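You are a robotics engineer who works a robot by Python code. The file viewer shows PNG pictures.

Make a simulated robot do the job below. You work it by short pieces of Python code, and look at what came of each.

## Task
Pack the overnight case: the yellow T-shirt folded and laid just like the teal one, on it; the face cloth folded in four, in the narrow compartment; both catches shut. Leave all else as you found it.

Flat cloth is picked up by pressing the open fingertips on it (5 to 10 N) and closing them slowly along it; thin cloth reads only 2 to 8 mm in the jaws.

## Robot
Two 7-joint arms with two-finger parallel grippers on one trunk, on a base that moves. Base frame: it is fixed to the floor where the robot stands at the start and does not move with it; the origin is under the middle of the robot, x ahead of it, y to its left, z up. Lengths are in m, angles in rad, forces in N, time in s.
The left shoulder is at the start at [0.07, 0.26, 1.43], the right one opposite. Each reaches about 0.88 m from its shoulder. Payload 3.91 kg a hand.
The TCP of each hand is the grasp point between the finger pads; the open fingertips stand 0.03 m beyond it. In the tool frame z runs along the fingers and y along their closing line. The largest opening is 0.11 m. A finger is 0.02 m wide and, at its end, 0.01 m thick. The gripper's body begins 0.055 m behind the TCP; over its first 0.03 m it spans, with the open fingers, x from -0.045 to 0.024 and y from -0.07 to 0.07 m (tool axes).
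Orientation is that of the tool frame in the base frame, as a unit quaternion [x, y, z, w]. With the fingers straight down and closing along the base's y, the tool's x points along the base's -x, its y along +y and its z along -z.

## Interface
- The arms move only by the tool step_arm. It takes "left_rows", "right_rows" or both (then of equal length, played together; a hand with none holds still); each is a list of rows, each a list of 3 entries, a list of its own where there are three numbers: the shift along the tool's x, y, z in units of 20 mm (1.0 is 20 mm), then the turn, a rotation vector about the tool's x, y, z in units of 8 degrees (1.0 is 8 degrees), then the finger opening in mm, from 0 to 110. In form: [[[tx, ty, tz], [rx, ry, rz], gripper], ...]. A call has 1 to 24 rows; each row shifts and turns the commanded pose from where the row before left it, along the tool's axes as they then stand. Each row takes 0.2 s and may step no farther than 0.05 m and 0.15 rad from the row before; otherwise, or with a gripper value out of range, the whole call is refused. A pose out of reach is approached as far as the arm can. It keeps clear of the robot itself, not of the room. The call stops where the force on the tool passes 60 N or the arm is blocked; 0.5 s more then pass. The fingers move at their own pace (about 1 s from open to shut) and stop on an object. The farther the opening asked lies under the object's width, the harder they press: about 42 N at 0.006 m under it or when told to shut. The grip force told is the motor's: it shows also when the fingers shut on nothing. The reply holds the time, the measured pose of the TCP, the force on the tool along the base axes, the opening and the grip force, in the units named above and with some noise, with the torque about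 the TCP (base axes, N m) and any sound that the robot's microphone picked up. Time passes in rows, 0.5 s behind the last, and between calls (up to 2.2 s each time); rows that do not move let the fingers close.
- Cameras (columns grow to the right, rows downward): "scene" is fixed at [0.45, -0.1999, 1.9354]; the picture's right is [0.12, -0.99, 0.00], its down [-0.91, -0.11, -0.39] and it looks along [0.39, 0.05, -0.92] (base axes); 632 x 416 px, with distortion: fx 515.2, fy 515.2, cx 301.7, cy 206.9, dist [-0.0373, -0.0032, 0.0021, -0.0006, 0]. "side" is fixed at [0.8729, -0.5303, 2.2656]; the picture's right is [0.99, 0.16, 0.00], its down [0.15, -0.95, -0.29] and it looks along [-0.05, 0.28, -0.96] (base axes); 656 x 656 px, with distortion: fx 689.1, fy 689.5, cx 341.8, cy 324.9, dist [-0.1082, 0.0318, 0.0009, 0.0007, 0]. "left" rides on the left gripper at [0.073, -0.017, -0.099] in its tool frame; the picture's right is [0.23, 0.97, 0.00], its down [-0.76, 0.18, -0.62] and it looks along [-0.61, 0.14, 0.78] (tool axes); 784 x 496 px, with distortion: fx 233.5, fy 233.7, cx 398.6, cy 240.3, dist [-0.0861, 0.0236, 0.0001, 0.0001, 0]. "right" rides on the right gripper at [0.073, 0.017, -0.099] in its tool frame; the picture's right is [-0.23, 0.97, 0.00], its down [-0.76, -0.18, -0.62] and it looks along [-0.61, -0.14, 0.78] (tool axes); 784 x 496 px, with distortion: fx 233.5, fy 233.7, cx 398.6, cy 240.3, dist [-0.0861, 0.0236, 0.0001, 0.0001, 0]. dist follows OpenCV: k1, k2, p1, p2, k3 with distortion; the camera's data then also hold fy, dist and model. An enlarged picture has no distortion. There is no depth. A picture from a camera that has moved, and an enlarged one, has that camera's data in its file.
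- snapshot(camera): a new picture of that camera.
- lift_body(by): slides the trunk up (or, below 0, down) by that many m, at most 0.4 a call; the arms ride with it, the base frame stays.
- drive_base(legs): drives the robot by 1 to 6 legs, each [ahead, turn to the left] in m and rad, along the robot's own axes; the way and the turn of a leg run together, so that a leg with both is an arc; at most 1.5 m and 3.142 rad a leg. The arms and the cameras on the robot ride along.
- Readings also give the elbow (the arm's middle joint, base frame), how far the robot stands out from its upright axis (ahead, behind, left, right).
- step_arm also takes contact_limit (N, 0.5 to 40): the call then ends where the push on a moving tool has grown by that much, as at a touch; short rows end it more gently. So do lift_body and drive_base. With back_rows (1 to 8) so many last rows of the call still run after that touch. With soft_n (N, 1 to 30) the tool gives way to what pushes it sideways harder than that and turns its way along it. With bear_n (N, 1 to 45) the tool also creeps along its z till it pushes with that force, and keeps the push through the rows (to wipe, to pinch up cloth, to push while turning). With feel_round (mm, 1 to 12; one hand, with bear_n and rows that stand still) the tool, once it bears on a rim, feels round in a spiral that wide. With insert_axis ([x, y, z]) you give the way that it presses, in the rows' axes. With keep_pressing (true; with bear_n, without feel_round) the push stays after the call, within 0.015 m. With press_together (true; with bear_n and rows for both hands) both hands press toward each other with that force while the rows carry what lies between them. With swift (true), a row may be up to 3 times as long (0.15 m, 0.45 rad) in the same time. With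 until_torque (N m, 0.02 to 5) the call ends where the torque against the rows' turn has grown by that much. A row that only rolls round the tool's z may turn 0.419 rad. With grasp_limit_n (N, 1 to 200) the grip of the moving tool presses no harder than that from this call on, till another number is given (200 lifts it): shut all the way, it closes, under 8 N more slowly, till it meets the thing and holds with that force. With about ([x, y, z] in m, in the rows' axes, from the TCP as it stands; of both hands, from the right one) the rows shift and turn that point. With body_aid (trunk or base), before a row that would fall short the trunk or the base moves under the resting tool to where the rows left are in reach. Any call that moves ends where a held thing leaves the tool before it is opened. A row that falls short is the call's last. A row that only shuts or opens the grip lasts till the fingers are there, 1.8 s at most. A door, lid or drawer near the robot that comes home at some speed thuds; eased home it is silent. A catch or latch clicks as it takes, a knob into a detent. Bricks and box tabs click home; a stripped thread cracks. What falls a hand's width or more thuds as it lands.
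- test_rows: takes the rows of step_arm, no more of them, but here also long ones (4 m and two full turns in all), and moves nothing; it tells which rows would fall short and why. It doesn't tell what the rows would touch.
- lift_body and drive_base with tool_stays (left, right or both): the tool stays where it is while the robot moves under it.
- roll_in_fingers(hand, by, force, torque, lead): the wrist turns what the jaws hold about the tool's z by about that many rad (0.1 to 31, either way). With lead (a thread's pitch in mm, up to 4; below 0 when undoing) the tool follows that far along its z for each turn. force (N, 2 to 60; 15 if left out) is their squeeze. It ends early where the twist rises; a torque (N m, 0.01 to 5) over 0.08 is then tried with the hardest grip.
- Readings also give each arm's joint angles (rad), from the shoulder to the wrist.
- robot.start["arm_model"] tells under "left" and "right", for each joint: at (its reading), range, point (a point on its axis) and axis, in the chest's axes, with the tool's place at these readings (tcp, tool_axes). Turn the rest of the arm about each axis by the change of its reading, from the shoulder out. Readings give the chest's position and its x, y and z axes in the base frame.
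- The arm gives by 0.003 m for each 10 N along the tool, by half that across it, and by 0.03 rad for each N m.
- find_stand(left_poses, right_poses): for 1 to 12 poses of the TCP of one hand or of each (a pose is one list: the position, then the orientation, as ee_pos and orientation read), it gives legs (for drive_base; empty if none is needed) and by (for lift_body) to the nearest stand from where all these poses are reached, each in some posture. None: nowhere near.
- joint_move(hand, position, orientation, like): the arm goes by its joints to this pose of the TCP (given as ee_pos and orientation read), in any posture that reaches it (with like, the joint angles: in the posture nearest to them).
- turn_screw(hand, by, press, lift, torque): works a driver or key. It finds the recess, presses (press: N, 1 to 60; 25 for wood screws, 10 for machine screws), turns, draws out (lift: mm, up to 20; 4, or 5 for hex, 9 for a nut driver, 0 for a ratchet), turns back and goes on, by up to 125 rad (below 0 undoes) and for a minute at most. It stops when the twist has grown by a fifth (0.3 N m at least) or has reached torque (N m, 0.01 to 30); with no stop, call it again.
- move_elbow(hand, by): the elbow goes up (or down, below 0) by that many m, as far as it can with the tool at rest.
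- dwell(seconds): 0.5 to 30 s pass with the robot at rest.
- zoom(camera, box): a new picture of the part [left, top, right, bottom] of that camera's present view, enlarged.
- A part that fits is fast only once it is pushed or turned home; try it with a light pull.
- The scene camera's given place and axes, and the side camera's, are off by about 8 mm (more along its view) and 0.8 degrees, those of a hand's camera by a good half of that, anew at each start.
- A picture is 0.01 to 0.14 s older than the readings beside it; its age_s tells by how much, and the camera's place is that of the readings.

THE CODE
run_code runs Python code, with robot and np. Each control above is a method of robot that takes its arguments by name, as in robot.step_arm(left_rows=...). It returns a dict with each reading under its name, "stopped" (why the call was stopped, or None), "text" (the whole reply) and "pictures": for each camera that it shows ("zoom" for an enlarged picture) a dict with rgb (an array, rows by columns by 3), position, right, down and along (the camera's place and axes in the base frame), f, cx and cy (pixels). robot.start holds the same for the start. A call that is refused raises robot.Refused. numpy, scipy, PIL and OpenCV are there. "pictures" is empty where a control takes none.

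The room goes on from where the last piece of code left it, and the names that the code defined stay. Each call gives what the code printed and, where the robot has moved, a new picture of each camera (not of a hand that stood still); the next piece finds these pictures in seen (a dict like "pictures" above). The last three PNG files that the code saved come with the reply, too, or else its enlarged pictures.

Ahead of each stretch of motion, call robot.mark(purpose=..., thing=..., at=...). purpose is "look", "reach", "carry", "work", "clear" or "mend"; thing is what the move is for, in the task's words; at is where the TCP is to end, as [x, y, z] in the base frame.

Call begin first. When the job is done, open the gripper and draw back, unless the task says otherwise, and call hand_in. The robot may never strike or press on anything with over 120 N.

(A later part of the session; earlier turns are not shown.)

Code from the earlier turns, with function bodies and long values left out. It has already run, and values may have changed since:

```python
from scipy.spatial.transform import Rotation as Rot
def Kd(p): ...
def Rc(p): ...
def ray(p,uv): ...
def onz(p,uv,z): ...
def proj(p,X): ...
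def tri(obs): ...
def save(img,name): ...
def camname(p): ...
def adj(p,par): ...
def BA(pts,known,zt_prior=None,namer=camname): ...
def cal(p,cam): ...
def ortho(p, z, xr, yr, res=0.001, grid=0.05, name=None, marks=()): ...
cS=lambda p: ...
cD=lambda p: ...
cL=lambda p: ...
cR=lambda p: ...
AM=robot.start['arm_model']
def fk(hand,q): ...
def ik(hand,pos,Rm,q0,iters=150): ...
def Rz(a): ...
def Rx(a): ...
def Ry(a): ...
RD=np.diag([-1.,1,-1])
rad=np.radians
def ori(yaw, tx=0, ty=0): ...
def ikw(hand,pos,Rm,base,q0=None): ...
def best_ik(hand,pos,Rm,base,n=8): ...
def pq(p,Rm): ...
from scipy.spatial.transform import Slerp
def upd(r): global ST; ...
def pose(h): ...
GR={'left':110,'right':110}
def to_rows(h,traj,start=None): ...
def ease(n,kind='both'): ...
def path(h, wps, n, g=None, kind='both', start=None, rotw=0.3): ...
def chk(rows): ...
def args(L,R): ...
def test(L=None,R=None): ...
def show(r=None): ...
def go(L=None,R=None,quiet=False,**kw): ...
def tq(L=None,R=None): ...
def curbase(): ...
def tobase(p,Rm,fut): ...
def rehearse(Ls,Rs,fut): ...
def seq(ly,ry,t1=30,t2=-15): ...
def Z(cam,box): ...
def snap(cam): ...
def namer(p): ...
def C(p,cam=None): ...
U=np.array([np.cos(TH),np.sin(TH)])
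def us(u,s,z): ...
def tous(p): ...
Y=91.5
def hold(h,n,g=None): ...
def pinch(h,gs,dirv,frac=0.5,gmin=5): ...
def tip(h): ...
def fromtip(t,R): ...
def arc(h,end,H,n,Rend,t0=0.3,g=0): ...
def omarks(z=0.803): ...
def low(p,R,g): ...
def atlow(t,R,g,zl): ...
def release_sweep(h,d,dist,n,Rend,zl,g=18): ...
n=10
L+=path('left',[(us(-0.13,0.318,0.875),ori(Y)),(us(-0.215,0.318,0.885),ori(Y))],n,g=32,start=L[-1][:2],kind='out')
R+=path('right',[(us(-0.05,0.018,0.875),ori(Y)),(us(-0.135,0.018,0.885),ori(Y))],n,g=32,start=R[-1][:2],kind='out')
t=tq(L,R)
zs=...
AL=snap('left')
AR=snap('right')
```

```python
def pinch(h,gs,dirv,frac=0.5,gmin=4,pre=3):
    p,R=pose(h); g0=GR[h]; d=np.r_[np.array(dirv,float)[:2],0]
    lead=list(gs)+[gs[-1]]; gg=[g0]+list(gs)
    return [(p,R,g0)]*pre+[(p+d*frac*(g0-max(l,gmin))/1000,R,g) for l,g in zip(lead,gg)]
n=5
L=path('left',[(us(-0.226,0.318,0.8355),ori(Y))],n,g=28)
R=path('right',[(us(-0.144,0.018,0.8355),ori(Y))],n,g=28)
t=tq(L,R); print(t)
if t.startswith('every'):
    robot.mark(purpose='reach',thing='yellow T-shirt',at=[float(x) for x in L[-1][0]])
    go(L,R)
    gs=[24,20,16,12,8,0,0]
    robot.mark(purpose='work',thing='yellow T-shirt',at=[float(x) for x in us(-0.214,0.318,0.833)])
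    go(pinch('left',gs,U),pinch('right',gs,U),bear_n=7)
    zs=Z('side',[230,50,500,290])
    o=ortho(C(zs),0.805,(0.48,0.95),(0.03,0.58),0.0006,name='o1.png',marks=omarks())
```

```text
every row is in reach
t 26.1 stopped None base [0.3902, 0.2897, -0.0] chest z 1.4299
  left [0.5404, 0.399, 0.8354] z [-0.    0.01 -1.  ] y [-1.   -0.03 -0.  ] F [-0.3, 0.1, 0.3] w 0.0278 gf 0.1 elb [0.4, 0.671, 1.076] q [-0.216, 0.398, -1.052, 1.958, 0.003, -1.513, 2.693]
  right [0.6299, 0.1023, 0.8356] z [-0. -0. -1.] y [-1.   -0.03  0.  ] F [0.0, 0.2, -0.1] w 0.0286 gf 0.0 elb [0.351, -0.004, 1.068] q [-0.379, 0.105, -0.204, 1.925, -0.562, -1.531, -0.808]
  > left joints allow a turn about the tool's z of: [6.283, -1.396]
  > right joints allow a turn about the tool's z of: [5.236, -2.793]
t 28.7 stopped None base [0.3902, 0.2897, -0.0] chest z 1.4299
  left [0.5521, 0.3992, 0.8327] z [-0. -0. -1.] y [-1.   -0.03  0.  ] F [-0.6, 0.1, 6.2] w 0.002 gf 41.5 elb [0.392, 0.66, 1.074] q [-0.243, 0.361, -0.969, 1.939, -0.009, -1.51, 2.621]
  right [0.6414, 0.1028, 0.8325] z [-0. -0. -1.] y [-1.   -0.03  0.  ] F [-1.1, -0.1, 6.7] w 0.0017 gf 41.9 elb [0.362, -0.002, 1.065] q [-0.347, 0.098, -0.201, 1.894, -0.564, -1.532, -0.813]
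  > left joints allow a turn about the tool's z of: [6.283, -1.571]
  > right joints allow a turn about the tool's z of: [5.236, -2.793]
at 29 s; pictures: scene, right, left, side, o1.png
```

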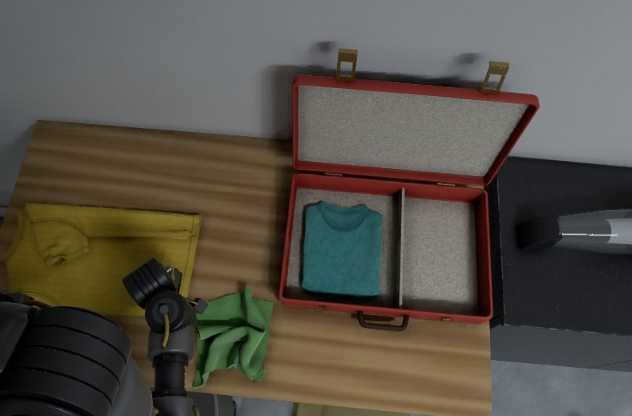

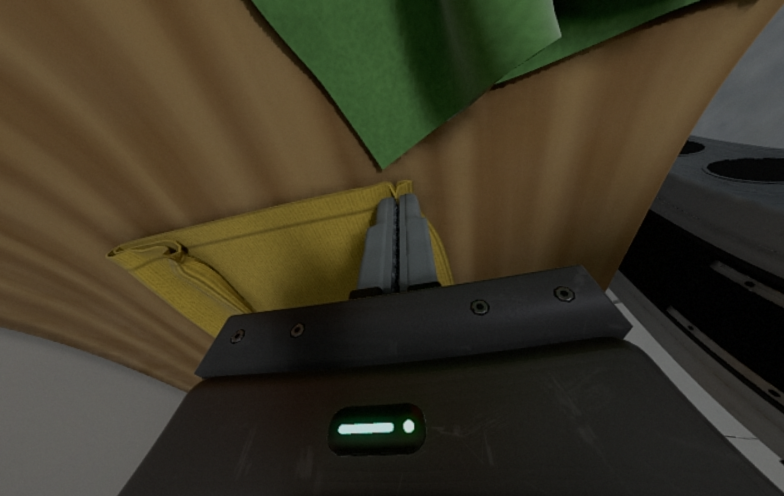

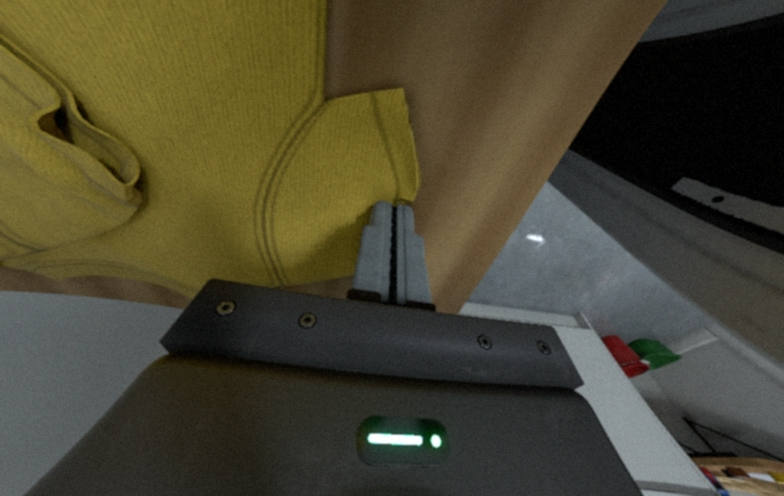

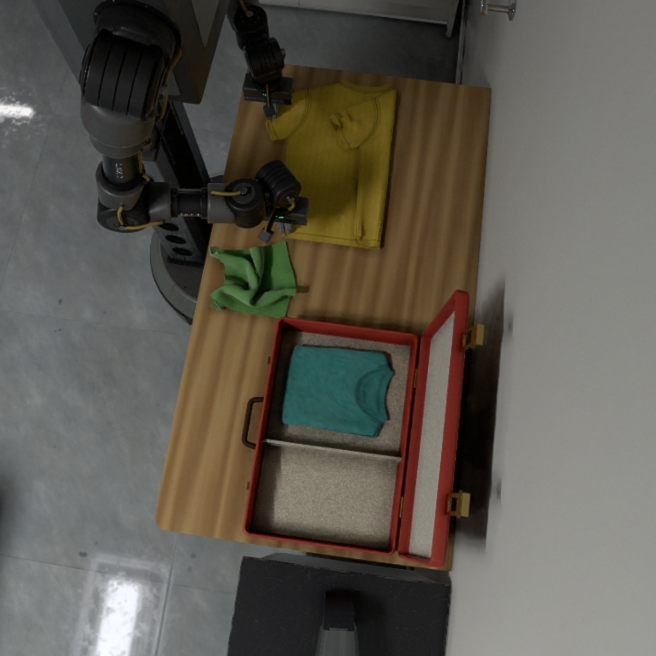

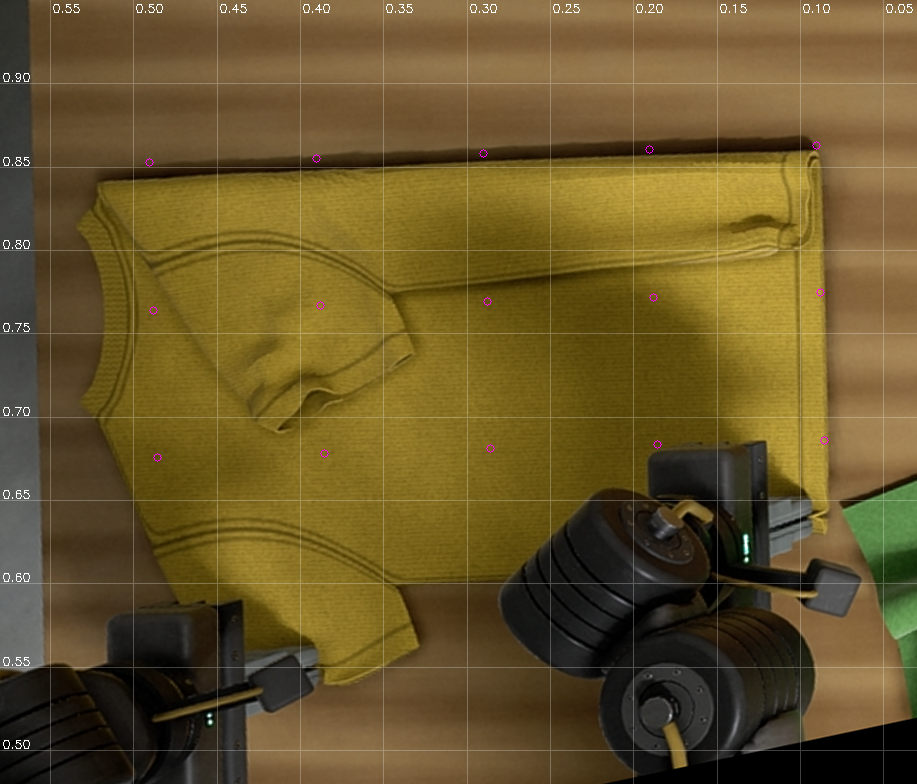

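```python
uL,sL=tous(tip('left')); uR,sR=tous(tip('right')); print(uL,sL,uR,sR)
n=18
for tl_,tr_ in ((-20,-20),(-15,-15),(-10,-15),(-10,-10),(-5,-10),(0,-5)):
    L=arc('left',us(-2*0.098-uL,sL,0.817),0.088,n,ori(Y,tl_),t0=0.5); R=arc('right',us(-2*0.096-uR,sR,0.814),0.028,n,ori(Y,tr_),t0=0.3)
    t=tq(L,R); print(tl_,tr_,t,chk(to_rows('left',L)))
    if t.startswith('every'): break
if t.startswith('every'):
    robot.mark(purpose='work',thing='yellow T-shirt',at=[float(x) for x in L[-1][0]])
    go(L,R)
    zs=Z('side',[230,50,500,290])
    o=ortho(C(zs),0.805,(0.58,0.95),(0.03,0.58),0.0006,name='o1.png',marks=omarks())
```

```text
-0.21446833643952942 0.31675688414222725 -0.132915930241594 0.018077975193060248
-20 -20 every row is in reach (np.float64(0.024), np.float64(0.048))
t 32.7 stopped None base [0.3902, 0.2897, -0.0] chest z 1.4299
  left [0.7954, 0.4048, 0.8435] z [-0.34  0.   -0.94] y [-0.94 -0.02  0.34] F [-0.6, -0.4, 0.4] w 0.0019 gf 41.6 elb [0.565, 0.491, 1.069] q [0.197, -0.131, -0.29, 1.295, 0.134, -1.852, 1.78]
  right [0.7269, 0.1051, 0.8394] z [-0.35  0.   -0.94] y [-0.94 -0.02  0.35] F [1.0, 0.6, 1.0] w 0.0014 gf 42.0 elb [0.492, 0.085, 1.056] q [-0.003, -0.154, 0.075, 1.543, -0.504, -1.927, -1.133]
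  > left joints allow a turn about the tool's z of: [0.524, -2.094]
  > right joints allow a turn about the tool's z of: [0.524, -0.175]
at 33 s; pictures: scene, right, left, side, o1.png
```

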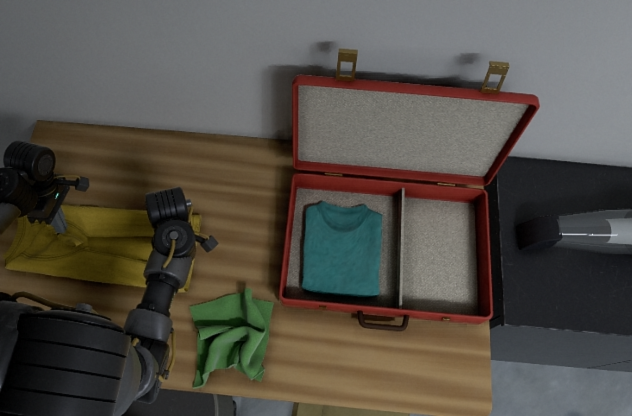

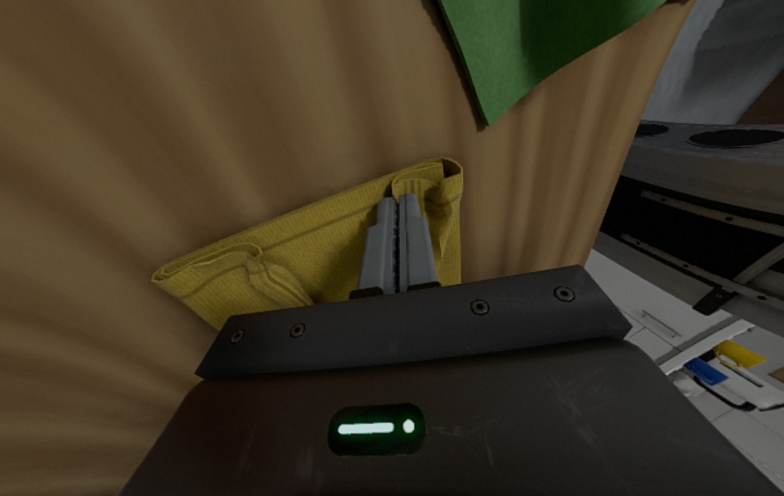

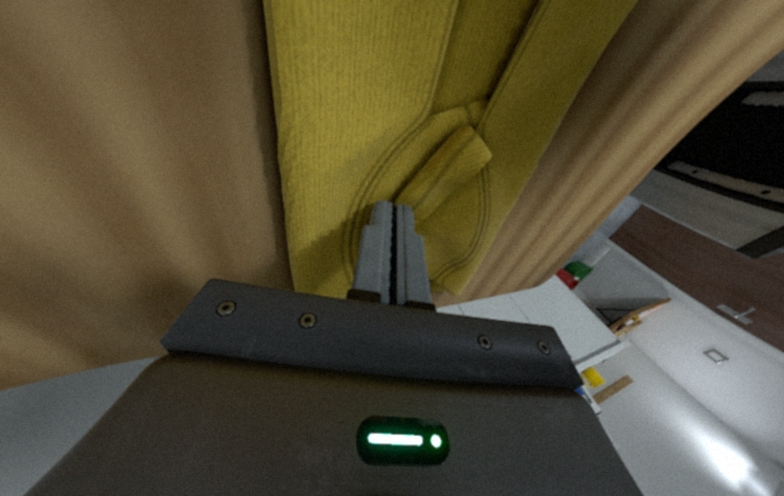

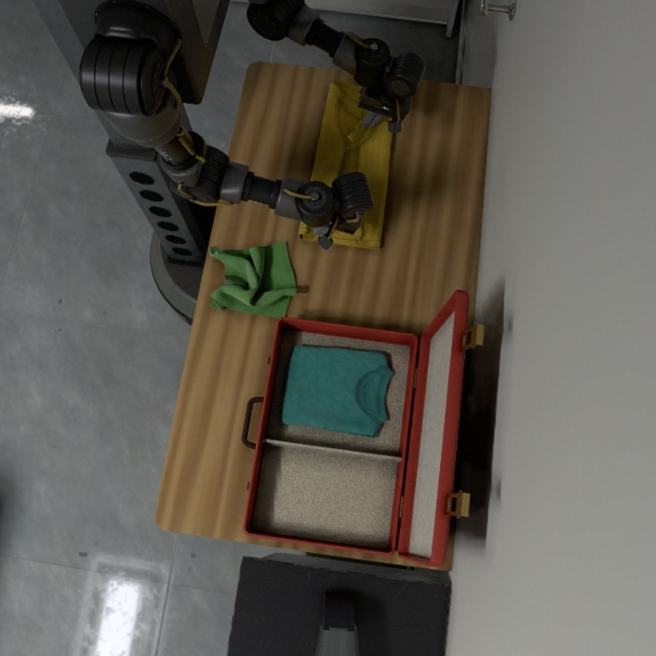

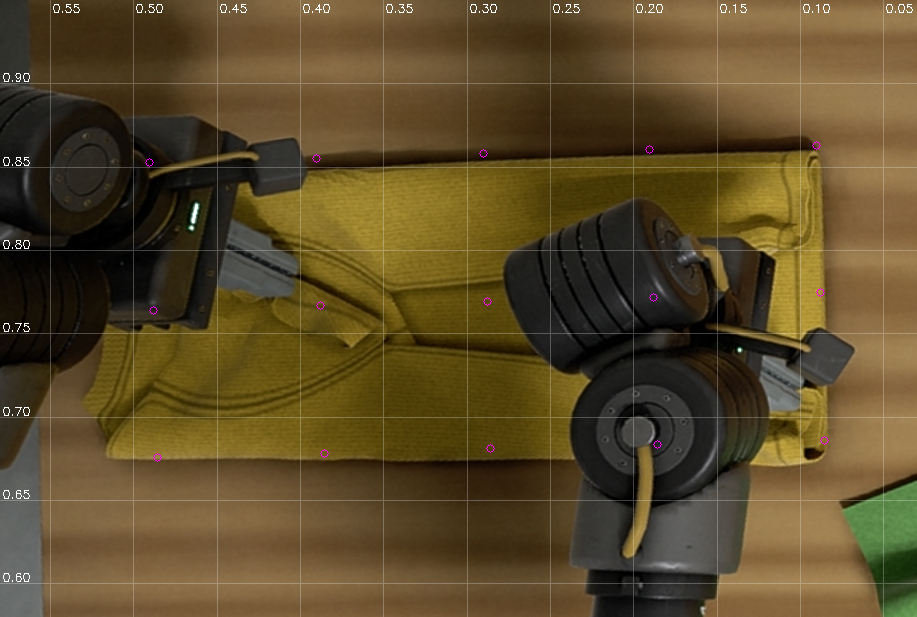

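```python
b2=Z('right',[340,130,520,290]); b1=Z('left',[320,70,560,290]); b3=Z('side',[285,205,395,265])
```

```text
at 34 s; pictures: 090_zoom.png, 091_zoom.png, 092_zoom.png
```

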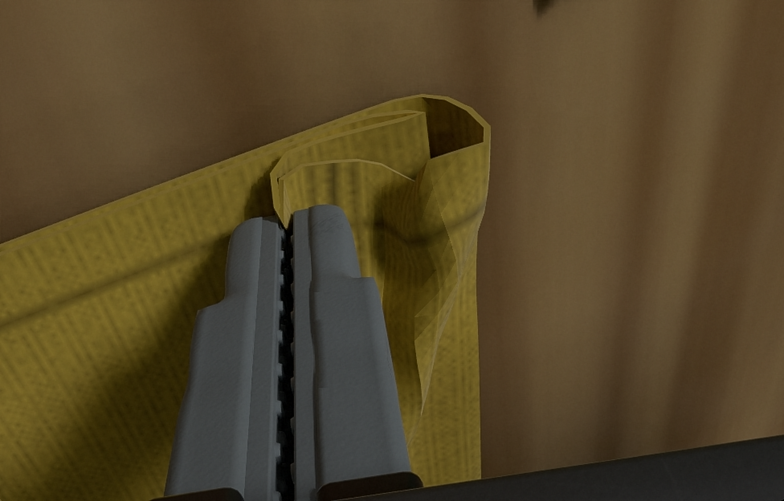

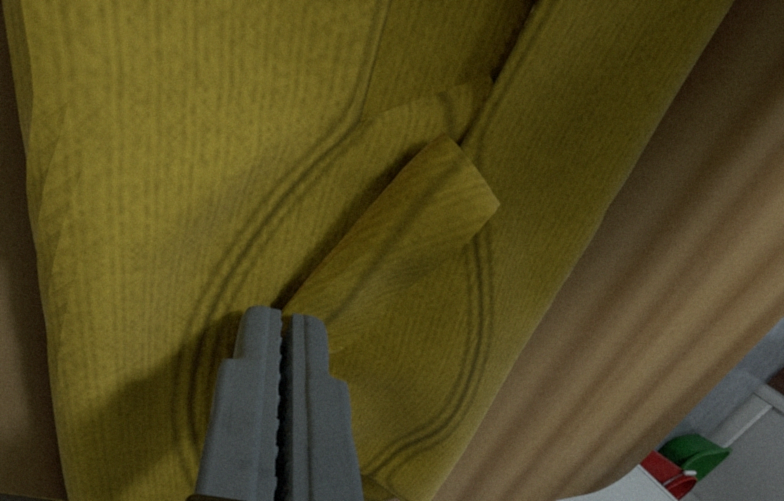

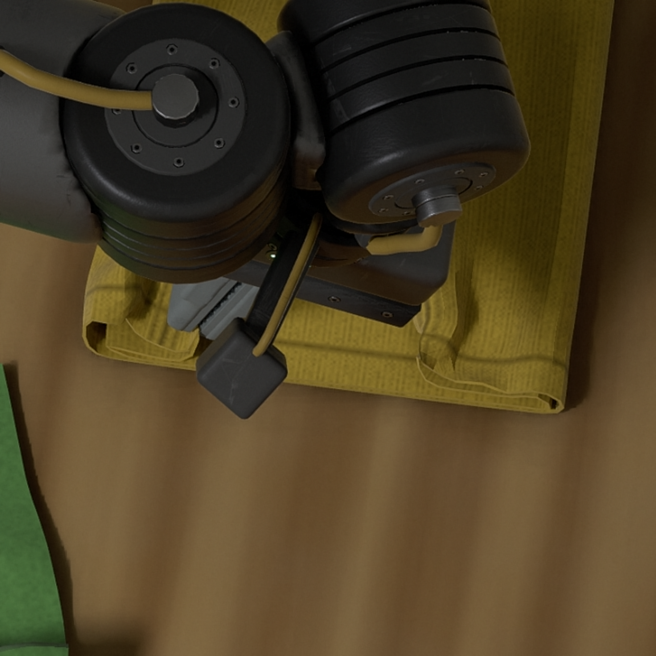

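```python
def ori2(yaw,side,back):
    # closing along the shirt's length; side: fingers lean toward +u; back: fingers lean toward +s
    return Rz(rad(yaw))@Rx(rad(back))@Ry(-rad(side))@RD
def tp(u,s,z,R): return (fromtip(us(u,s,z),R),R)
def half(u,side,yaw=1.5):
    return [tp(u,0.02,0.85,ori2(yaw,side,0)),tp(u,0.022,0.805,ori2(yaw,side,5)),tp(u,0.10,0.90,ori2(yaw,side,5)),tp(u,0.22,0.95,ori2(yaw,side,0)),tp(u,0.33,0.89,ori2(yaw,side,-15)),tp(u,0.385,0.825,ori2(yaw,side,-25)),tp(u,0.44,0.83,ori2(yaw,side,0))]
cb=curbase()
upL=(pose('left')[0]+[0.02,0,0.05],ori(Y)); upR=(pose('right')[0]+[0.02,0,0.04],ori(Y))
for sf,sn in ((0,30),(-10,30),(0,40),(10,45)):
    print('L far',sf,sn,rehearse([upL]+half(0.071,sf),[upR]+half(-0.076,sn),cb))
    print('R far',sf,sn,rehearse([upL]+half(-0.076,sn),[upR]+half(0.071,sf),cb))
```

```text
L far 0 30 left hand would fall short: row 2, 3, 4, 5, 6, 7, 8 (row 2: the arm would meet the robot's body; short by 0.204 m and 1.082 rad; another posture of the arm reaches the last pose)
right hand would fall short: row 4, 5, 6, 7, 8 (row 4: the arm would meet the robot's body; short by 0.018 m and 0.0 rad; no clear posture reaches the last pose from here)
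R far 0 30 left hand would fall short: row 2, 3, 4, 6, 7, 8 (row 2: the arm would meet the robot's body; short by 0.087 m and 0.436 rad; another posture of the arm reaches the last pose)
right hand would fall short: row 4, 5, 6, 7, 8 (row 4: the arm would meet the other arm; short by 0.101 m and 0.0 rad; no clear posture reaches the last pose from here)
L far -10 30 left hand would fall short: row 2, 3, 4, 5, 6, 7, 8 (row 2: the arm would meet the robot's body; short by 0.225 m and 1.204 rad; another posture of the arm reaches the last pose)
right hand would fall short: row 4, 5, 6, 7, 8 (row 4: the arm would meet the robot's body; short by 0.018 m and 0.0 rad; no clear posture reaches the last pose from here)
R far -10 30 left hand would fall short: row 2, 3, 4, 6, 7, 8 (row 2: the arm would meet the robot's body; short by 0.087 m and 0.436 rad; another posture of the arm reaches the last pose)
right hand would fall short: row 2, 3, 4, 5, 6, 7, 8 (row 2: the arm would meet the robot's body; short by 0.037 m and 0.576 rad; no clear posture reaches the last pose from here)
L far 0 40 left hand would fall short: row 2, 3, 4, 5, 6, 7, 8 (row 2: the arm would meet the robot's body; short by 0.205 m and 1.082 rad; another posture of the arm reaches the last pose)
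right hand would fall short: row 4, 5, 6, 7, 8 (row 4: the arm would meet the robot's body; short by 0.021 m and 0.0 rad; no clear posture reaches the last pose from here)
R far 0 40 left hand would fall short: row 2, 3, 4, 6, 7, 8 (row 2: the arm would meet the robot's body; short by 0.081 m and 0.419 rad; another posture of the arm reaches the last pose)
right hand would fall short: row 4, 6, 7, 8 (row 4: the arm would meet the other arm; short by 0.114 m and 0.0 rad; no clear posture reaches the last pose from here)
L far 10 45 left hand would fall short: row 2, 3, 4, 5, 6, 7, 8 (row 2: the arm would meet the robot's body; short by 0.176 m and 0.942 rad; another posture of the arm reaches the last pose)
right hand would fall short: row 5, 6, 7, 8 (row 5: the arm would meet the robot's body; short by 0.128 m and 0.087 rad; no clear posture reaches the last pose from here)
R far 10 45 left hand would fall short: row 2, 3, 4, 6, 7, 8 (row 2: the arm would meet the robot's body; short by 0.085 m and 0.436 rad; another posture of the arm reaches the last pose)
right hand would fall short: row 4, 6, 7, 8 (row 4: the arm would meet the other arm; short by 0.114 m and 0.0 rad; no clear posture reaches the last pose from here)
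at 34 s; pictures: scene, side
```

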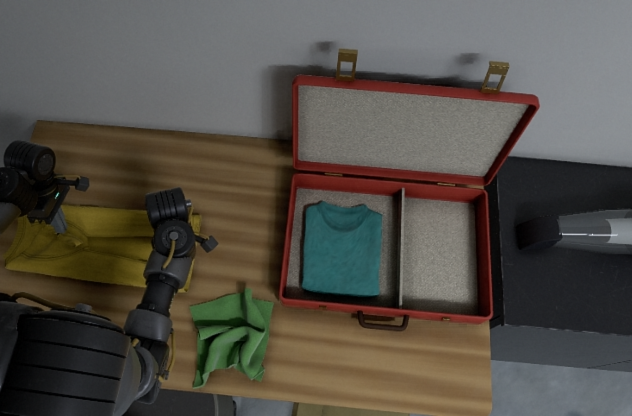

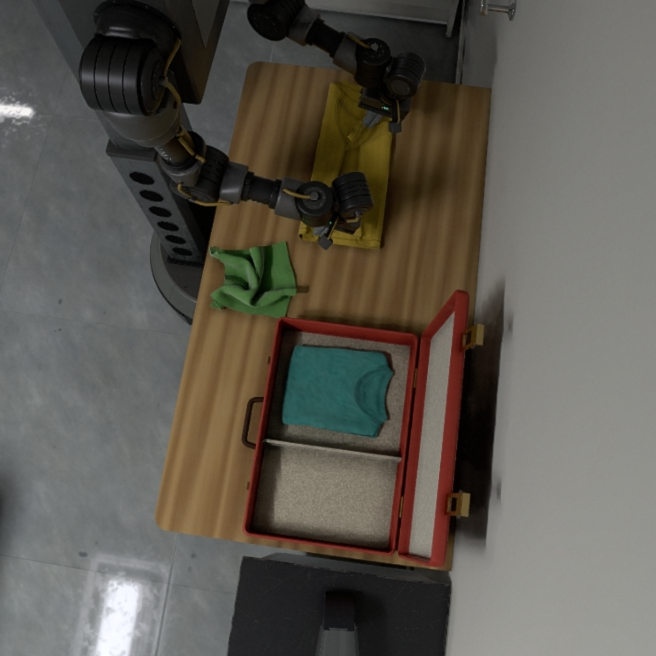

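```python
import time, re, itertools
def relpose(x,y,z,R):
    c=curbase(); return (Rz(c[2])@np.array([x,y,0])+[c[0],c[1],z],Rz(c[2])@R,c)
def short(t):
    if t.startswith('every'): return 'OK'
    return ' | '.join(l.split(' hand')[0][0]+':'+re.sub(r'.*short: row ([0-9, ]+) \(row \d+: ([^;]*);.*',r'\1 \2',l).replace('the arm would meet','meet').replace('(1 is at the shoulder)','') for l in t.split('\n'))
def reach_ok(h,seq_,base):
    q=np.array(AM[h]['at']); worst=0
    for p,R in seq_:
        q,e,_=ikw(h,p,R,base,q); worst=max(worst,e)
    return worst
t0=time.time()
cands=[]
for bx,by,hd,cz in itertools.product((0.25,0.32,0.39),(0.1,0.2,0.3,0.4,0.5,0.6),(-50,-35,-20,20,35,50),(1.28,1.35,1.43)):
    base=(bx,by,rad(hd),cz)
    far,near=('left','right') if hd<0 else ('right','left')
    ok=True
    for h,u,sd_ in ((far,0.071,0),(near,-0.076,25)):
        for p,R in half(u,sd_)[1:]:
            w=p-0.19*R[:,2]; sh=Rz(base[2])@np.array([0.07,0.26 if h=='left' else -0.26,0])+[bx,by,cz]
            wr=Rz(-base[2])@(w-[bx,by,0])
            d=np.linalg.norm(w-sh)
            side=wr[1]*(1 if h=='left' else -1)
            if d>0.675 or d<0.3 or wr[0]<0.22: ok=False
            cands_side=side
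    if ok:
        m=min((Rz(-base[2])@(p-0.19*R[:,2]-[bx,by,0]))[1]*(1 if h=='left' else -1) for h,u,sd_ in ((far,0.071,0),(near,-0.076,25)) for p,R in half(u,sd_)[1:])
        cands.append((round(m,3),bx,by,hd,cz))
cands.sort(reverse=True); print(len(cands),cands[:40])
```

```text
0 []
at 34 s; pictures: none, as the robot has not moved
```

```python
def half2(u,side,back,yaw=1.5):
    return [tp(u,0.02,0.84,ori2(yaw,side,0)),tp(u,0.022,0.805,ori2(yaw,side,3)),tp(u,0.12,0.90,ori2(yaw,side,0)),tp(u,0.22,0.925,ori2(yaw,side,0)),tp(u,0.32,0.885,ori2(yaw,side,-back/2)),tp(u,0.385,0.825,ori2(yaw,side,-back)),tp(u,0.43,0.822,ori2(yaw,side,0))]
def wd(h,p,R,base):
    w=p-0.19*R[:,2]; sh=Rz(base[2])@np.array([0.07,0.26 if h=='left' else -0.26,0])+[base[0],base[1],base[3]]
    return np.linalg.norm(w-sh), Rz(-base[2])@(w-[base[0],base[1],0])
nL=[relpose(0.42,0.16,0.88,ori(Y,15)),relpose(0.44,0.16,0.88,ori(20,20))]
nR=[relpose(0.38,-0.19,0.88,ori(Y,15)),relpose(0.40,-0.2,0.88,ori(20,25))]
print(short(rehearse(nL,nR,cb)))
res=[]; t0=time.time(); rng=np.random.default_rng(1); k=0
while time.time()-t0<100 and k<200000:
    k+=1
    base=(rng.uniform(0.15,0.39),rng.uniform(0.15,0.6),rad(rng.uniform(-50,10)),rng.uniform(1.18,1.43))
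    sf=rng.uniform(0,30); sn=min(sf+rng.uniform(12,35),45); bk=10
    A=half2(0.071,sf,bk); B=half2(-0.076,sn,bk)
    dl=[wd('left',p,R,base) for p,R in A]; dr=[wd('right',p,R,base) for p,R in B]
    if max(d for d,_ in dl+dr)>0.675 or min(w[0] for _,w in dr)<0.24: continue
    t=short(rehearse(nL+A,nR+B,base))
    res.append((np.round([base[0],base[1],np.degrees(base[2]),base[3],sf,sn],2).tolist(),t))
print(k,len(res))
for r in sorted(res,key=lambda r:len(r[1]))[:30]: print(r)
```

```text
OK
6047 146
([0.21, 0.32, -16.23, 1.28, 21.89, 45.0], 'r:7, 8, 9 meet the other arm')
([0.21, 0.33, -17.98, 1.24, 23.96, 45.0], 'r:7, 8, 9 meet the other arm')
([0.16, 0.32, -12.85, 1.19, 28.48, 45.0], 'r:6, 7, 8, 9 meet the other arm')
([0.21, 0.26, -7.72, 1.26, 17.48, 43.65], 'r:6, 7, 8, 9 meet the other arm')
([0.19, 0.31, -12.36, 1.23, 21.4, 37.11], 'r:6, 7, 8, 9 meet the other arm')
([0.16, 0.36, -23.18, 1.22, 26.4, 45.0], "r:3, 7, 8, 9 meet the robot's body")
([0.23, 0.3, -13.66, 1.27, 27.0, 45.0], "r:5, 6, 7, 8, 9 meet the robot's body")
([0.15, 0.33, -21.71, 1.22, 29.25, 45.0], "r:4, 6, 7, 8, 9 meet the robot's body")
([0.21, 0.29, -12.99, 1.29, 27.59, 45.0], "r:5, 6, 7, 8, 9 meet the robot's body")
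([0.23, 0.23, -9.88, 1.22, 29.26, 45.0], 'l:7 meet the other arm | r:6, 7, 8, 9 meet the other arm')
([0.18, 0.25, -8.24, 1.2, 25.16, 45.0], 'l:8 meet the other arm | r:6, 7, 8, 9 meet the other arm')
([0.19, 0.38, -27.15, 1.28, 28.13, 45.0], "l:8 meet the other arm | r:7, 8, 9 meet the robot's body")
([0.22, 0.28, -2.37, 1.25, 28.86, 45.0], "l:3, 4 meet the robot's body | r:8, 9 meet the robot's body")
([0.23, 0.33, -8.39, 1.22, 22.71, 40.89], "l:3, 4, 5, 6 meet the robot's body | r:6 meet the other arm")
([0.18, 0.22, -5.4, 1.19, 20.66, 39.72], 'l:6, 7 joint 6 at its end  | r:6, 7, 8, 9 meet the other arm')
([0.25, 0.26, -13.84, 1.28, 18.5, 33.4], 'l:6, 7 joint 6 at its end  | r:6, 7, 8, 9 meet the other arm')
([0.17, 0.31, -17.56, 1.2, 22.16, 45.0], 'l:6, 7 joint 6 at its end  | r:6, 7, 8, 9 meet the other arm')
([0.28, 0.26, -6.46, 1.31, 9.35, 37.3], "l:3, 4 meet the robot's body | r:7, 8, 9 meet the robot's body")
([0.33, 0.24, -4.57, 1.36, 6.37, 24.81], "l:3, 4 meet the robot's body | r:7, 8, 9 meet the robot's body")
([0.25, 0.25, -7.55, 1.26, 23.45, 38.64], "l:7, 8 meet the robot's body | r:6, 7, 8, 9 meet the other arm")
([0.31, 0.25, -1.33, 1.33, 7.42, 29.29], "l:3, 4 meet the robot's body | r:7, 8, 9 meet the robot's body")
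([0.28, 0.23, -1.78, 1.31, 9.06, 24.28], "l:3, 4 meet the robot's body | r:7, 8, 9 meet the robot's body")
([0.18, 0.22, -0.35, 1.2, 22.36, 35.29], "l:3, 4 meet the robot's body | r:7, 8, 9 meet the robot's body")
([0.23, 0.2, 4.91, 1.22, 22.1, 45.0], "l:3, 4 meet the robot's body | r:6, 7, 8, 9 joint 6 at its end ")
([0.22, 0.26, -13.68, 1.22, 22.08, 45.0], 'l:6, 7, 8 joint 6 at its end  | r:6, 7, 8, 9 meet the other arm')
([0.2, 0.26, -11.85, 1.18, 24.48, 44.74], 'l:6, 7, 8 joint 6 at its end  | r:6, 7, 8, 9 meet the other arm')
([0.22, 0.2, 4.47, 1.22, 22.94, 42.64], "l:3, 4 meet the robot's body | r:6, 7, 8, 9 joint 6 at its end ")
([0.21, 0.31, -14.69, 1.2, 26.28, 45.0], 'l:6, 7, 8 joint 6 at its end  | r:6, 7, 8, 9 meet the other arm')
([0.22, 0.21, -3.25, 1.21, 21.38, 34.59], 'l:6, 7 joint 6 at its end  | r:5, 6, 7, 8, 9 meet the other arm')
([0.21, 0.28, -14.96, 1.22, 19.31, 45.0], 'l:6, 7, 8 joint 6 at its end  | r:6, 7, 8, 9 meet the other arm')
at 34 s; pictures: scene, side
```

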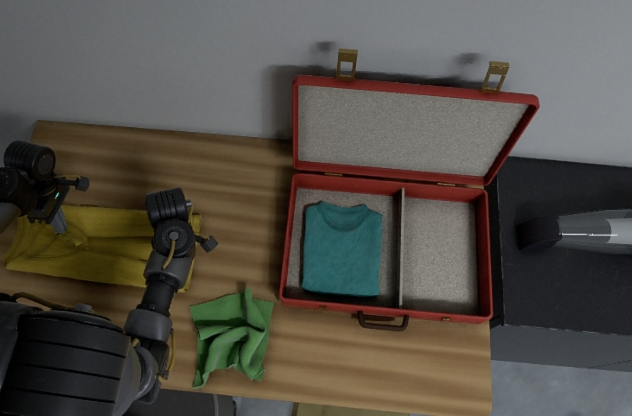

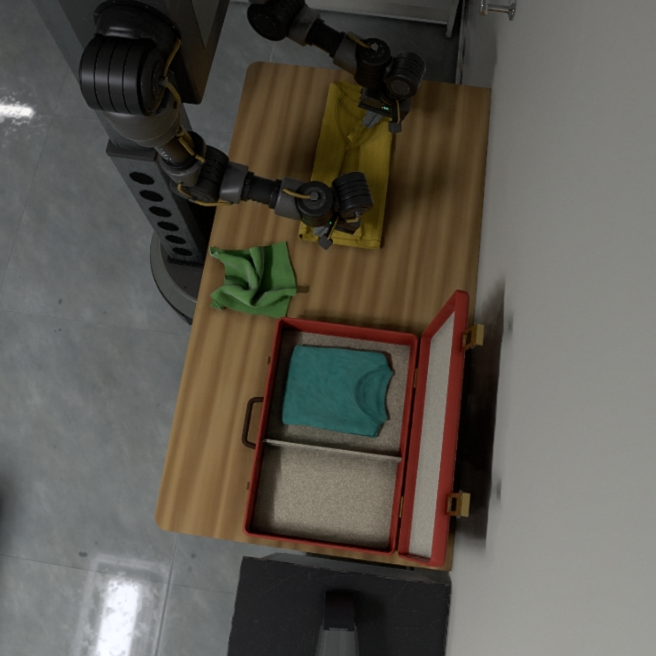

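```python
def twophase(b1,b2,sf,sn,bk=15,k=3):
    A=half2(0.071,sf,bk); B=half2(-0.076,sn,bk)
    f=lambda S:[s+(b1,) for s in S[:k+1]]+[s+(b2,) for s in S[k:]]
    return short(rehearse(nL+f(A),nR+f(B),b1))
for h1 in (-25,-35):
  for sf,sn in ((0,20),(0,30),(8,35)):
    b1=(0.39,0.29,rad(h1),1.43)
    for back,h2 in ((0,15),(0,25),(0.1,5),(0.1,15),(0.18,-5),(0.18,5)):
        b2=(0.39-back*np.cos(rad(h1)),0.29-back*np.sin(rad(h1)),rad(h2),1.43)
        print(h1,sf,sn,back,h2,twophase(b1,b2,sf,sn))
```

```text
-25 0 20 0 15 l:5, 7, 8 meet the robot's body | r:6, 8, 9, 10 meet the robot's body
-25 0 20 0 25 l:5, 7, 8, 9 meet the robot's body | r:6, 8, 9, 10 meet the robot's body
-25 0 20 0.1 5 l:5, 7, 8 meet the robot's body | r:6, 8, 9, 10 meet the robot's body
-25 0 20 0.1 15 l:5, 7, 8, 9 meet the robot's body | r:6, 8, 9, 10 meet the robot's body
-25 0 20 0.18 -5 l:5 meet the robot's body | r:6, 9, 10 meet the robot's body
-25 0 20 0.18 5 l:5, 7, 8 meet the robot's body | r:6, 8, 9, 10 meet the robot's body
-25 0 30 0 15 l:5, 7, 8, 9, 10 meet the robot's body | r:6, 7, 8, 9, 10 meet the robot's body
-25 0 30 0 25 l:5, 7, 8, 9, 10 meet the robot's body | r:6, 7, 8, 9, 10 meet the robot's body
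-25 0 30 0.1 5 l:5, 7, 8, 9, 10 meet the robot's body | r:6, 7, 8, 9, 10 meet the robot's body
-25 0 30 0.1 15 l:5, 7, 8, 9, 10 meet the robot's body | r:6, 7, 8, 9, 10 meet the robot's body
-25 0 30 0.18 -5 l:5 meet the robot's body | r:6, 7, 8, 9, 10 meet the robot's body
-25 0 30 0.18 5 l:5, 7, 8, 9, 10 meet the robot's body | r:6, 7, 8, 9, 10 meet the robot's body
-25 8 35 0 15 l:7, 8, 9 meet the robot's body | r:6, 7, 8, 9, 10 meet the robot's body
-25 8 35 0 25 l:7, 8, 9, 10 meet the robot's body | r:6, 7, 8, 9, 10 meet the robot's body
-25 8 35 0.1 5 l:7, 8, 9, 10 meet the robot's body | r:6, 7, 8, 9, 10 meet the robot's body
-25 8 35 0.1 15 l:7, 8, 9, 10 meet the robot's body | r:6, 7, 8, 9, 10 meet the robot's body
-25 8 35 0.18 -5 r:6, 7, 8, 9, 10 meet the robot's body
-25 8 35 0.18 5 l:7, 8, 9 meet the robot's body | r:6, 7, 8, 9, 10 meet the robot's body
-35 0 20 0 15 l:7, 8 meet the robot's body | r:6, 8, 9, 10 meet the robot's body
-35 0 20 0 25 l:7, 8 meet the robot's body | r:6, 8 meet the robot's body
-35 0 20 0.1 5 l:7, 8, 9 meet the robot's body | r:6, 8, 9, 10 meet the robot's body
-35 0 20 0.1 15 l:7, 8 meet the robot's body | r:6, 8, 9, 10 meet the robot's body
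-35 0 20 0.18 -5 l:7, 8 meet the robot's body | r:6, 8, 9, 10 meet the robot's body
-35 0 20 0.18 5 l:7, 8 meet the robot's body | r:6, 8 meet the robot's body
-35 0 30 0 15 l:7, 8, 9, 10 meet the robot's body | r:6, 8, 9, 10 meet the robot's body
-35 0 30 0 25 l:7, 8, 9, 10 meet the robot's body | r:6, 8, 9, 10 meet the robot's body
-35 0 30 0.1 5 l:7, 8, 9 meet the robot's body | r:6, 8, 9, 10 meet the robot's body
-35 0 30 0.1 15 l:7, 8, 9 meet the robot's body | r:6, 9 meet the robot's body
-35 0 30 0.18 -5 l:7, 8, 9 meet the robot's body | r:6, 8, 9, 10 meet the robot's body
-35 0 30 0.18 5 l:7, 8, 9, 10 meet the robot's body | r:6, 9 meet the robot's body
-35 8 35 0 15 l:7, 8, 9 meet the robot's body | r:6, 8, 9 meet the robot's body
-35 8 35 0 25 l:7, 8, 9, 10 meet the robot's body | r:6, 7, 8, 9, 10 meet the robot's body
-35 8 35 0.1 5 l:7, 8, 9 meet the robot's body | r:6, 9, 10 meet the robot's body
-35 8 35 0.1 15 l:7, 8, 9 meet the robot's body | r:6, 9 meet the robot's body
-35 8 35 0.18 -5 r:6, 9, 10 meet the robot's body
-35 8 35 0.18 5 l:7, 8, 9, 10 meet the robot's body | r:6 meet the robot's body
at 34 s; pictures: scene, side
```

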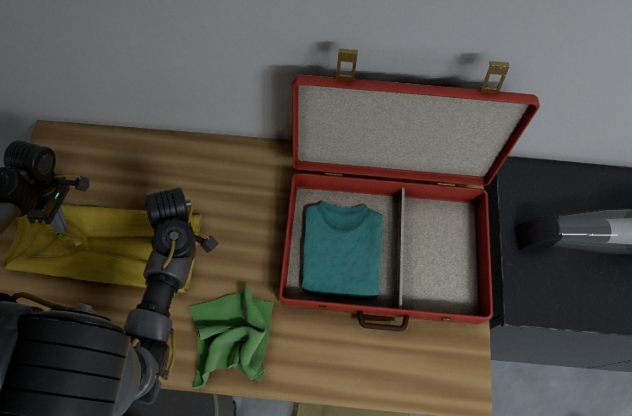

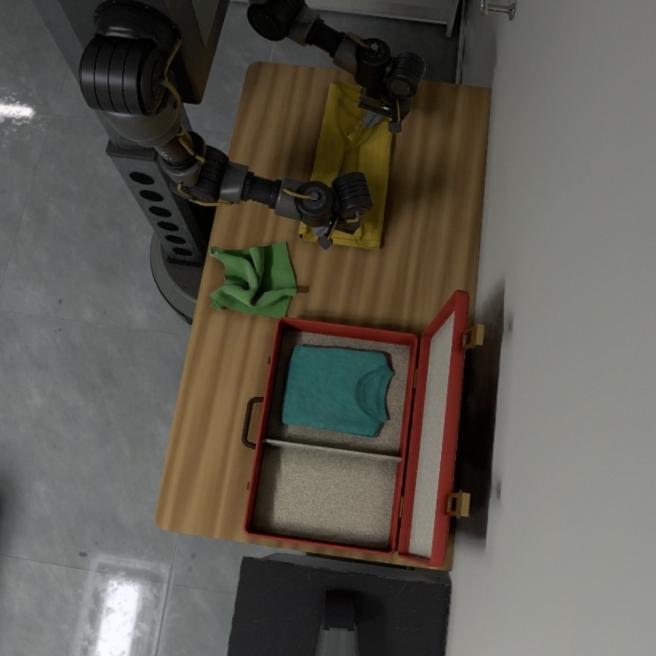

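```python
SS=[(0.02,0.84),(0.022,0.805),(0.11,0.895),(0.22,0.92),(0.32,0.88),(0.385,0.825),(0.425,0.822)]
WW=[0,0,0.3,0.6,0.85,1,1]
def half3(u,s0,s1,bk,yw):
    return [tp(u,s,z,ori2(1.5+yw*w,s0+(s1-s0)*w,-bk*w)) for (s,z),w in zip(SS,WW)]
LO=np.array([0.16,0.2,-40,1.2, 0,0,0,-25, 10,5,-25,-25]); HI=np.array([0.39,0.55,5,1.43, 22,35,40,25, 38,50,15,25])
def build(v):
    base=(v[0],v[1],rad(v[2]),v[3]); return base,half3(0.071,*v[4:8]),half3(-0.076,*v[8:12])
def pre(v):
    base,A,B=build(v)
    dl=[wd('left',p,R,base) for p,R in A]; dr=[wd('right',p,R,base) for p,R in B]
    return max(d for d,_ in dl+dr)<0.683 and min(w[0] for _,w in dr)>0.22 and v[8]>v[4]+10
def score(v):
    base,A,B=build(v); t=rehearse(nL+A,nR+B,base)
    if t.startswith('every'): return 0,t
    if t.startswith('refused'): return 99,t
    sc=0
    for l in t.split('\n'):
        m=re.search(r'short: row ([0-9, ]+) \(.*short by ([0-9.]+) m and ([0-9.]+) rad',l)
        if m: sc+=len(m.group(1).split(','))+8*float(m.group(2))+2*float(m.group(3))
    return sc,short(t)
pop=[]; t0=time.time()
def step_search(T):
    t0=time.time()
    while time.time()-t0<T:
        if len(pop)<60 or rng.random()<0.15: v=rng.uniform(LO,HI)
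        else:
            pop.sort(key=lambda a:a[0]); v=np.clip(pop[rng.integers(0,8)][1]+rng.normal(0,0.1,12)*(HI-LO),LO,HI)
        if not pre(v): continue
        s,t=score(v); pop.append((s,v,t))
    pop.sort(key=lambda a:a[0])
    print(len(pop))
    for s,v,t in pop[:16]: print(round(s,2),v.round(2).tolist(),t)
step_search(200)
```

```text
346
0 [0.2, 0.33, -18.0, 1.24, 19.46, 18.53, 17.59, 25.0, 36.55, 50.0, 4.8, 23.19] every row is in reach
1.04 [0.21, 0.39, -20.06, 1.22, 19.0, 33.3, 15.86, 19.77, 35.94, 47.55, 5.55, 18.18] r:9 meet the robot's body
1.08 [0.24, 0.41, -22.64, 1.24, 16.41, 28.75, 22.07, 20.2, 30.59, 50.0, 4.63, 21.05] l:4 meet the robot's body
1.1 [0.23, 0.41, -21.33, 1.22, 22.0, 33.55, 14.43, 16.49, 34.74, 46.92, 5.73, 11.32] r:9 meet the robot's body
1.12 [0.23, 0.41, -21.0, 1.22, 21.09, 34.76, 13.01, 10.65, 31.21, 48.38, 6.59, 7.29] r:9 meet the robot's body
1.13 [0.23, 0.37, -19.78, 1.24, 19.13, 25.55, 9.28, 15.41, 34.73, 50.0, 5.8, 21.77] r:9 meet the other arm
1.13 [0.24, 0.38, -20.07, 1.25, 18.78, 22.07, 10.12, 13.36, 38.0, 50.0, 7.4, 20.99] r:9 meet the other arm
1.14 [0.24, 0.39, -20.1, 1.24, 20.27, 24.91, 10.79, 19.3, 38.0, 48.86, 0.02, 13.76] r:4 meet the robot's body
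1.15 [0.24, 0.36, -19.53, 1.23, 22.0, 28.33, 15.79, 18.56, 36.79, 50.0, -2.94, 25.0] r:9 meet the robot's body
1.16 [0.23, 0.38, -20.35, 1.26, 20.13, 24.49, 9.99, 23.15, 34.86, 48.5, -1.04, 15.58] r:9 meet the robot's body
1.17 [0.22, 0.37, -17.99, 1.22, 22.0, 31.1, 16.88, 20.65, 38.0, 50.0, 4.28, 14.7] r:9 meet the other arm
1.21 [0.25, 0.32, -11.87, 1.25, 22.0, 28.27, 10.53, 20.82, 37.11, 48.67, -5.88, 25.0] r:9 meet the robot's body
1.26 [0.22, 0.37, -19.49, 1.26, 16.99, 24.25, 11.68, 20.54, 38.0, 50.0, 6.61, 18.61] r:9 meet the robot's body
1.26 [0.21, 0.37, -19.13, 1.22, 18.78, 24.33, 16.28, 22.19, 35.85, 49.16, 4.61, 25.0] r:9 meet the other arm
1.27 [0.23, 0.36, -16.25, 1.23, 21.7, 24.54, 11.14, 17.48, 34.71, 50.0, 7.04, 25.0] r:9 meet the other arm
1.27 [0.22, 0.38, -20.69, 1.23, 19.08, 27.58, 15.82, 19.65, 38.0, 46.36, 9.95, 18.59] r:9 meet the other arm
at 34 s; pictures: scene, side
```

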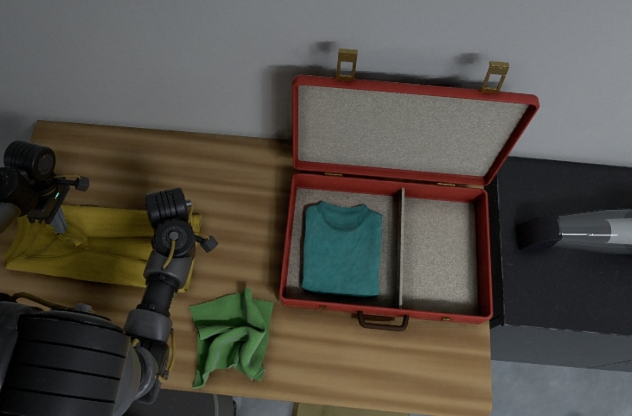

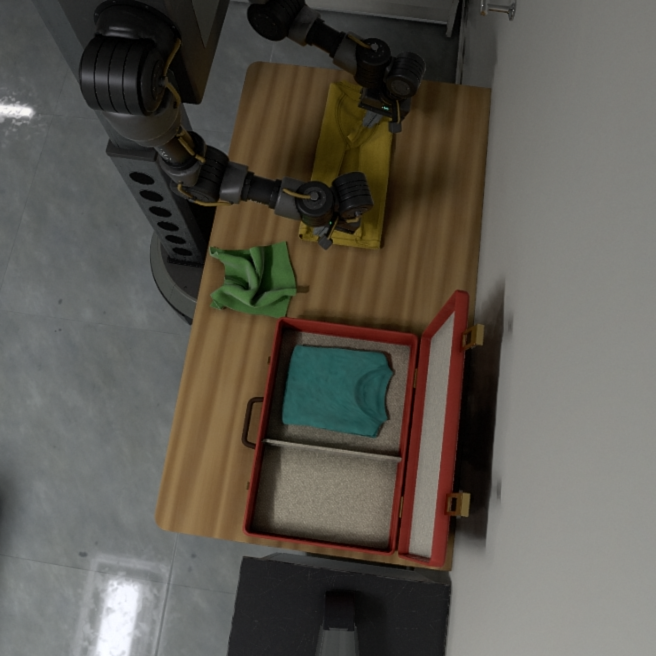

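```python
def leg(b,d,a):
    x,y,h=b[:3]
    if abs(a)<1e-6: return (x+d*np.cos(h),y+d*np.sin(h),h,b[3])
    r=d/a; return (x+r*(np.sin(h+a)-np.sin(h)),y-r*(np.cos(h+a)-np.cos(h)),h+a,b[3])
# v: d0,h1,d1,turn,sm, far(s0,sm,s1,bk,yw), near(s0,sm,s1,bk,yw)
LO=np.array([-0.12,-45,-0.25,10,0.10, 0,0,0,5,-15, 12,12,12,0,-15]); HI=np.array([0,-10,0,60,0.24, 8,25,20,30,15, 25,45,40,25,15])
def hz(s): return 0.805+0.115*np.sin(np.pi*np.clip((s-0.022)/0.385,0,1))**0.8
def half4(u,sm,s0,sM,s1,bk,yw,b1,bm,b2):
    Rm=ori2(1.5+yw*0.5,sM,0); s3=(sm+0.385)/2
    return [tp(u,0.02,0.84,ori2(1.5,s0,0))+(b1,),tp(u,0.022,0.805,ori2(1.5,s0,0))+(b1,)]+[tp(u,sm,hz(sm),Rm)+(b,) for b in (b1,bm,b2)]+\
      [tp(u,s3,hz(s3),ori2(1.5+yw*0.75,(sM+s1)/2,-bk/2))+(b2,),tp(u,0.385,0.825,ori2(1.5+yw,s1,-bk))+(b2,),tp(u,0.43,0.82,ori2(1.5+yw,s1,-bk/2))+(b2,)]
def build(v):
    b1=leg(cb,v[0],rad(v[1])); bm=leg(b1,v[2]/2,rad(v[3])/2); b2=leg(b1,v[2],rad(v[3]))
    return b1,half4(0.071,v[4],*v[5:10],b1,bm,b2),half4(-0.076,v[4],*v[10:15],b1,bm,b2)
def pre(v):
    base,A,B=build(v)
    dl=[wd('left',*a) for a in A]; dr=[wd('right',*a) for a in B]
    return max(d for d,_ in dl+dr)<0.68 and min(w[0] for _,w in dr)>0.22 and v[10]>v[5]+12 and v[11]>v[6]+12 and v[12]>v[7]+12
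def step_search(T):
    t0=time.time()
    while time.time()-t0<T:
        if len(pop)<50 or rng.random()<0.1: v=rng.uniform(LO,HI)
        else:
            pop.sort(key=lambda a:a[0]); v=np.clip(pop[rng.integers(0,10)][1]+rng.normal(0,0.12,len(LO))*(HI-LO),LO,HI)
        if not pre(v): continue
        s,t=score(v); pop.append((s,v,t))
    pop.sort(key=lambda a:a[0])
    print(len(pop),sum(p[0]==0 for p in pop))
    for s,v,t in pop[:24]: print(round(s,2),v.round(2).tolist(),t)
pop=[]; step_search(220)
```

```text
445 0
1.09 [-0.12, -31.5, -0.05, 42.78, 0.24, 6.4, 21.18, 20.0, 24.85, -2.0, 24.0, 45.0, 38.16, 5.33, 8.49] r:3 meet the robot's body
1.09 [-0.11, -34.22, -0.01, 43.6, 0.24, 7.96, 25.0, 18.28, 27.53, -5.17, 23.19, 39.8, 34.13, 4.38, 11.38] r:3 meet the robot's body
1.1 [-0.11, -34.42, -0.0, 42.21, 0.19, 8.0, 25.0, 13.22, 12.9, -2.92, 25.0, 37.62, 40.0, 1.17, 14.47] r:3 meet the robot's body
1.1 [-0.1, -34.41, -0.02, 44.18, 0.21, 6.92, 23.61, 17.34, 20.22, 4.15, 24.62, 44.5, 34.51, 5.09, 15.0] r:3 meet the robot's body
1.11 [-0.12, -31.42, 0.0, 40.35, 0.23, 7.9, 25.0, 14.35, 20.28, -1.16, 21.18, 44.74, 32.23, 3.72, 8.72] r:3 meet the robot's body
1.11 [-0.12, -31.56, -0.04, 44.08, 0.24, 6.71, 25.0, 16.33, 24.35, 0.26, 21.51, 41.35, 36.93, 1.66, 10.65] r:3 meet the robot's body
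1.11 [-0.12, -31.58, -0.04, 42.25, 0.24, 7.15, 25.0, 19.96, 23.64, 2.21, 23.17, 41.02, 37.25, 3.31, 11.31] r:3 meet the robot's body
1.11 [-0.11, -32.92, -0.05, 36.88, 0.21, 8.0, 24.88, 16.34, 17.78, 2.69, 25.0, 41.85, 33.74, 2.74, 15.0] r:5 meet the robot's body
1.11 [-0.11, -33.54, -0.04, 39.5, 0.24, 7.37, 25.0, 19.95, 22.27, 1.19, 24.57, 42.3, 37.92, 2.99, 12.13] r:3 meet the robot's body
1.11 [-0.12, -33.55, 0.0, 42.54, 0.21, 8.0, 25.0, 14.96, 18.84, 5.02, 24.81, 45.0, 27.17, 1.78, 8.43] r:3 meet the robot's body
1.11 [-0.12, -31.29, 0.0, 42.72, 0.24, 8.0, 22.1, 12.99, 25.7, 0.2, 20.99, 45.0, 30.36, 4.1, 10.87] r:3 meet the robot's body
1.11 [-0.12, -32.45, -0.08, 37.09, 0.24, 5.75, 23.03, 18.23, 21.38, 9.2, 23.1, 43.48, 40.0, 2.05, 12.19] r:3 meet the robot's body
1.11 [-0.12, -32.13, -0.07, 39.99, 0.24, 6.89, 21.61, 18.81, 21.15, 0.05, 22.32, 44.04, 35.91, 7.0, 14.43] r:3 meet the robot's body
1.11 [-0.12, -31.71, -0.02, 40.5, 0.22, 6.27, 25.0, 18.78, 25.05, 1.34, 21.78, 41.79, 37.0, 0.0, 15.0] r:3 meet the robot's body
1.11 [-0.12, -31.01, -0.01, 42.2, 0.24, 8.0, 21.96, 11.52, 29.29, -4.42, 20.12, 38.0, 32.8, 1.79, 12.39] r:3 meet the robot's body
1.11 [-0.12, -31.28, -0.05, 37.86, 0.24, 7.24, 25.0, 20.0, 21.92, 4.24, 22.1, 42.37, 37.33, 0.94, 9.97] r:3 meet the robot's body
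1.11 [-0.11, -30.73, 0.0, 42.09, 0.22, 6.85, 25.0, 13.47, 25.43, -1.88, 19.38, 45.0, 33.21, 4.35, 7.45] r:3 meet the robot's body
1.11 [-0.1, -35.04, -0.04, 46.07, 0.21, 8.0, 25.0, 14.7, 21.83, 5.05, 24.82, 45.0, 27.83, 3.7, 15.0] r:5 meet the robot's body
1.11 [-0.12, -33.38, 0.0, 44.75, 0.21, 8.0, 25.0, 18.7, 24.09, -9.19, 23.63, 40.21, 34.62, 8.87, 11.76] r:3 meet the robot's body
1.11 [-0.12, -30.69, -0.04, 38.67, 0.24, 6.33, 25.0, 11.47, 18.48, 4.62, 20.36, 45.0, 37.4, 0.0, 15.0] r:3 meet the robot's body
1.11 [-0.12, -30.8, 0.0, 37.71, 0.24, 8.0, 19.11, 9.86, 26.55, 2.23, 21.35, 45.0, 32.53, 1.85, 14.77] r:3 meet the robot's body
1.12 [-0.12, -34.02, -0.03, 41.81, 0.2, 8.0, 25.0, 16.26, 16.55, -0.09, 23.85, 45.0, 31.59, 1.0, 10.16] r:3 meet the robot's body
1.12 [-0.12, -32.61, -0.08, 37.41, 0.23, 5.82, 25.0, 14.05, 23.28, -2.37, 22.86, 40.22, 34.37, 0.0, 15.0] r:3 meet the robot's body
1.12 [-0.12, -32.6, -0.05, 42.91, 0.21, 8.0, 25.0, 16.23, 23.14, -4.72, 21.51, 45.0, 37.88, 2.91, 8.04] r:3 meet the robot's body
at 34 s; pictures: scene, side
```

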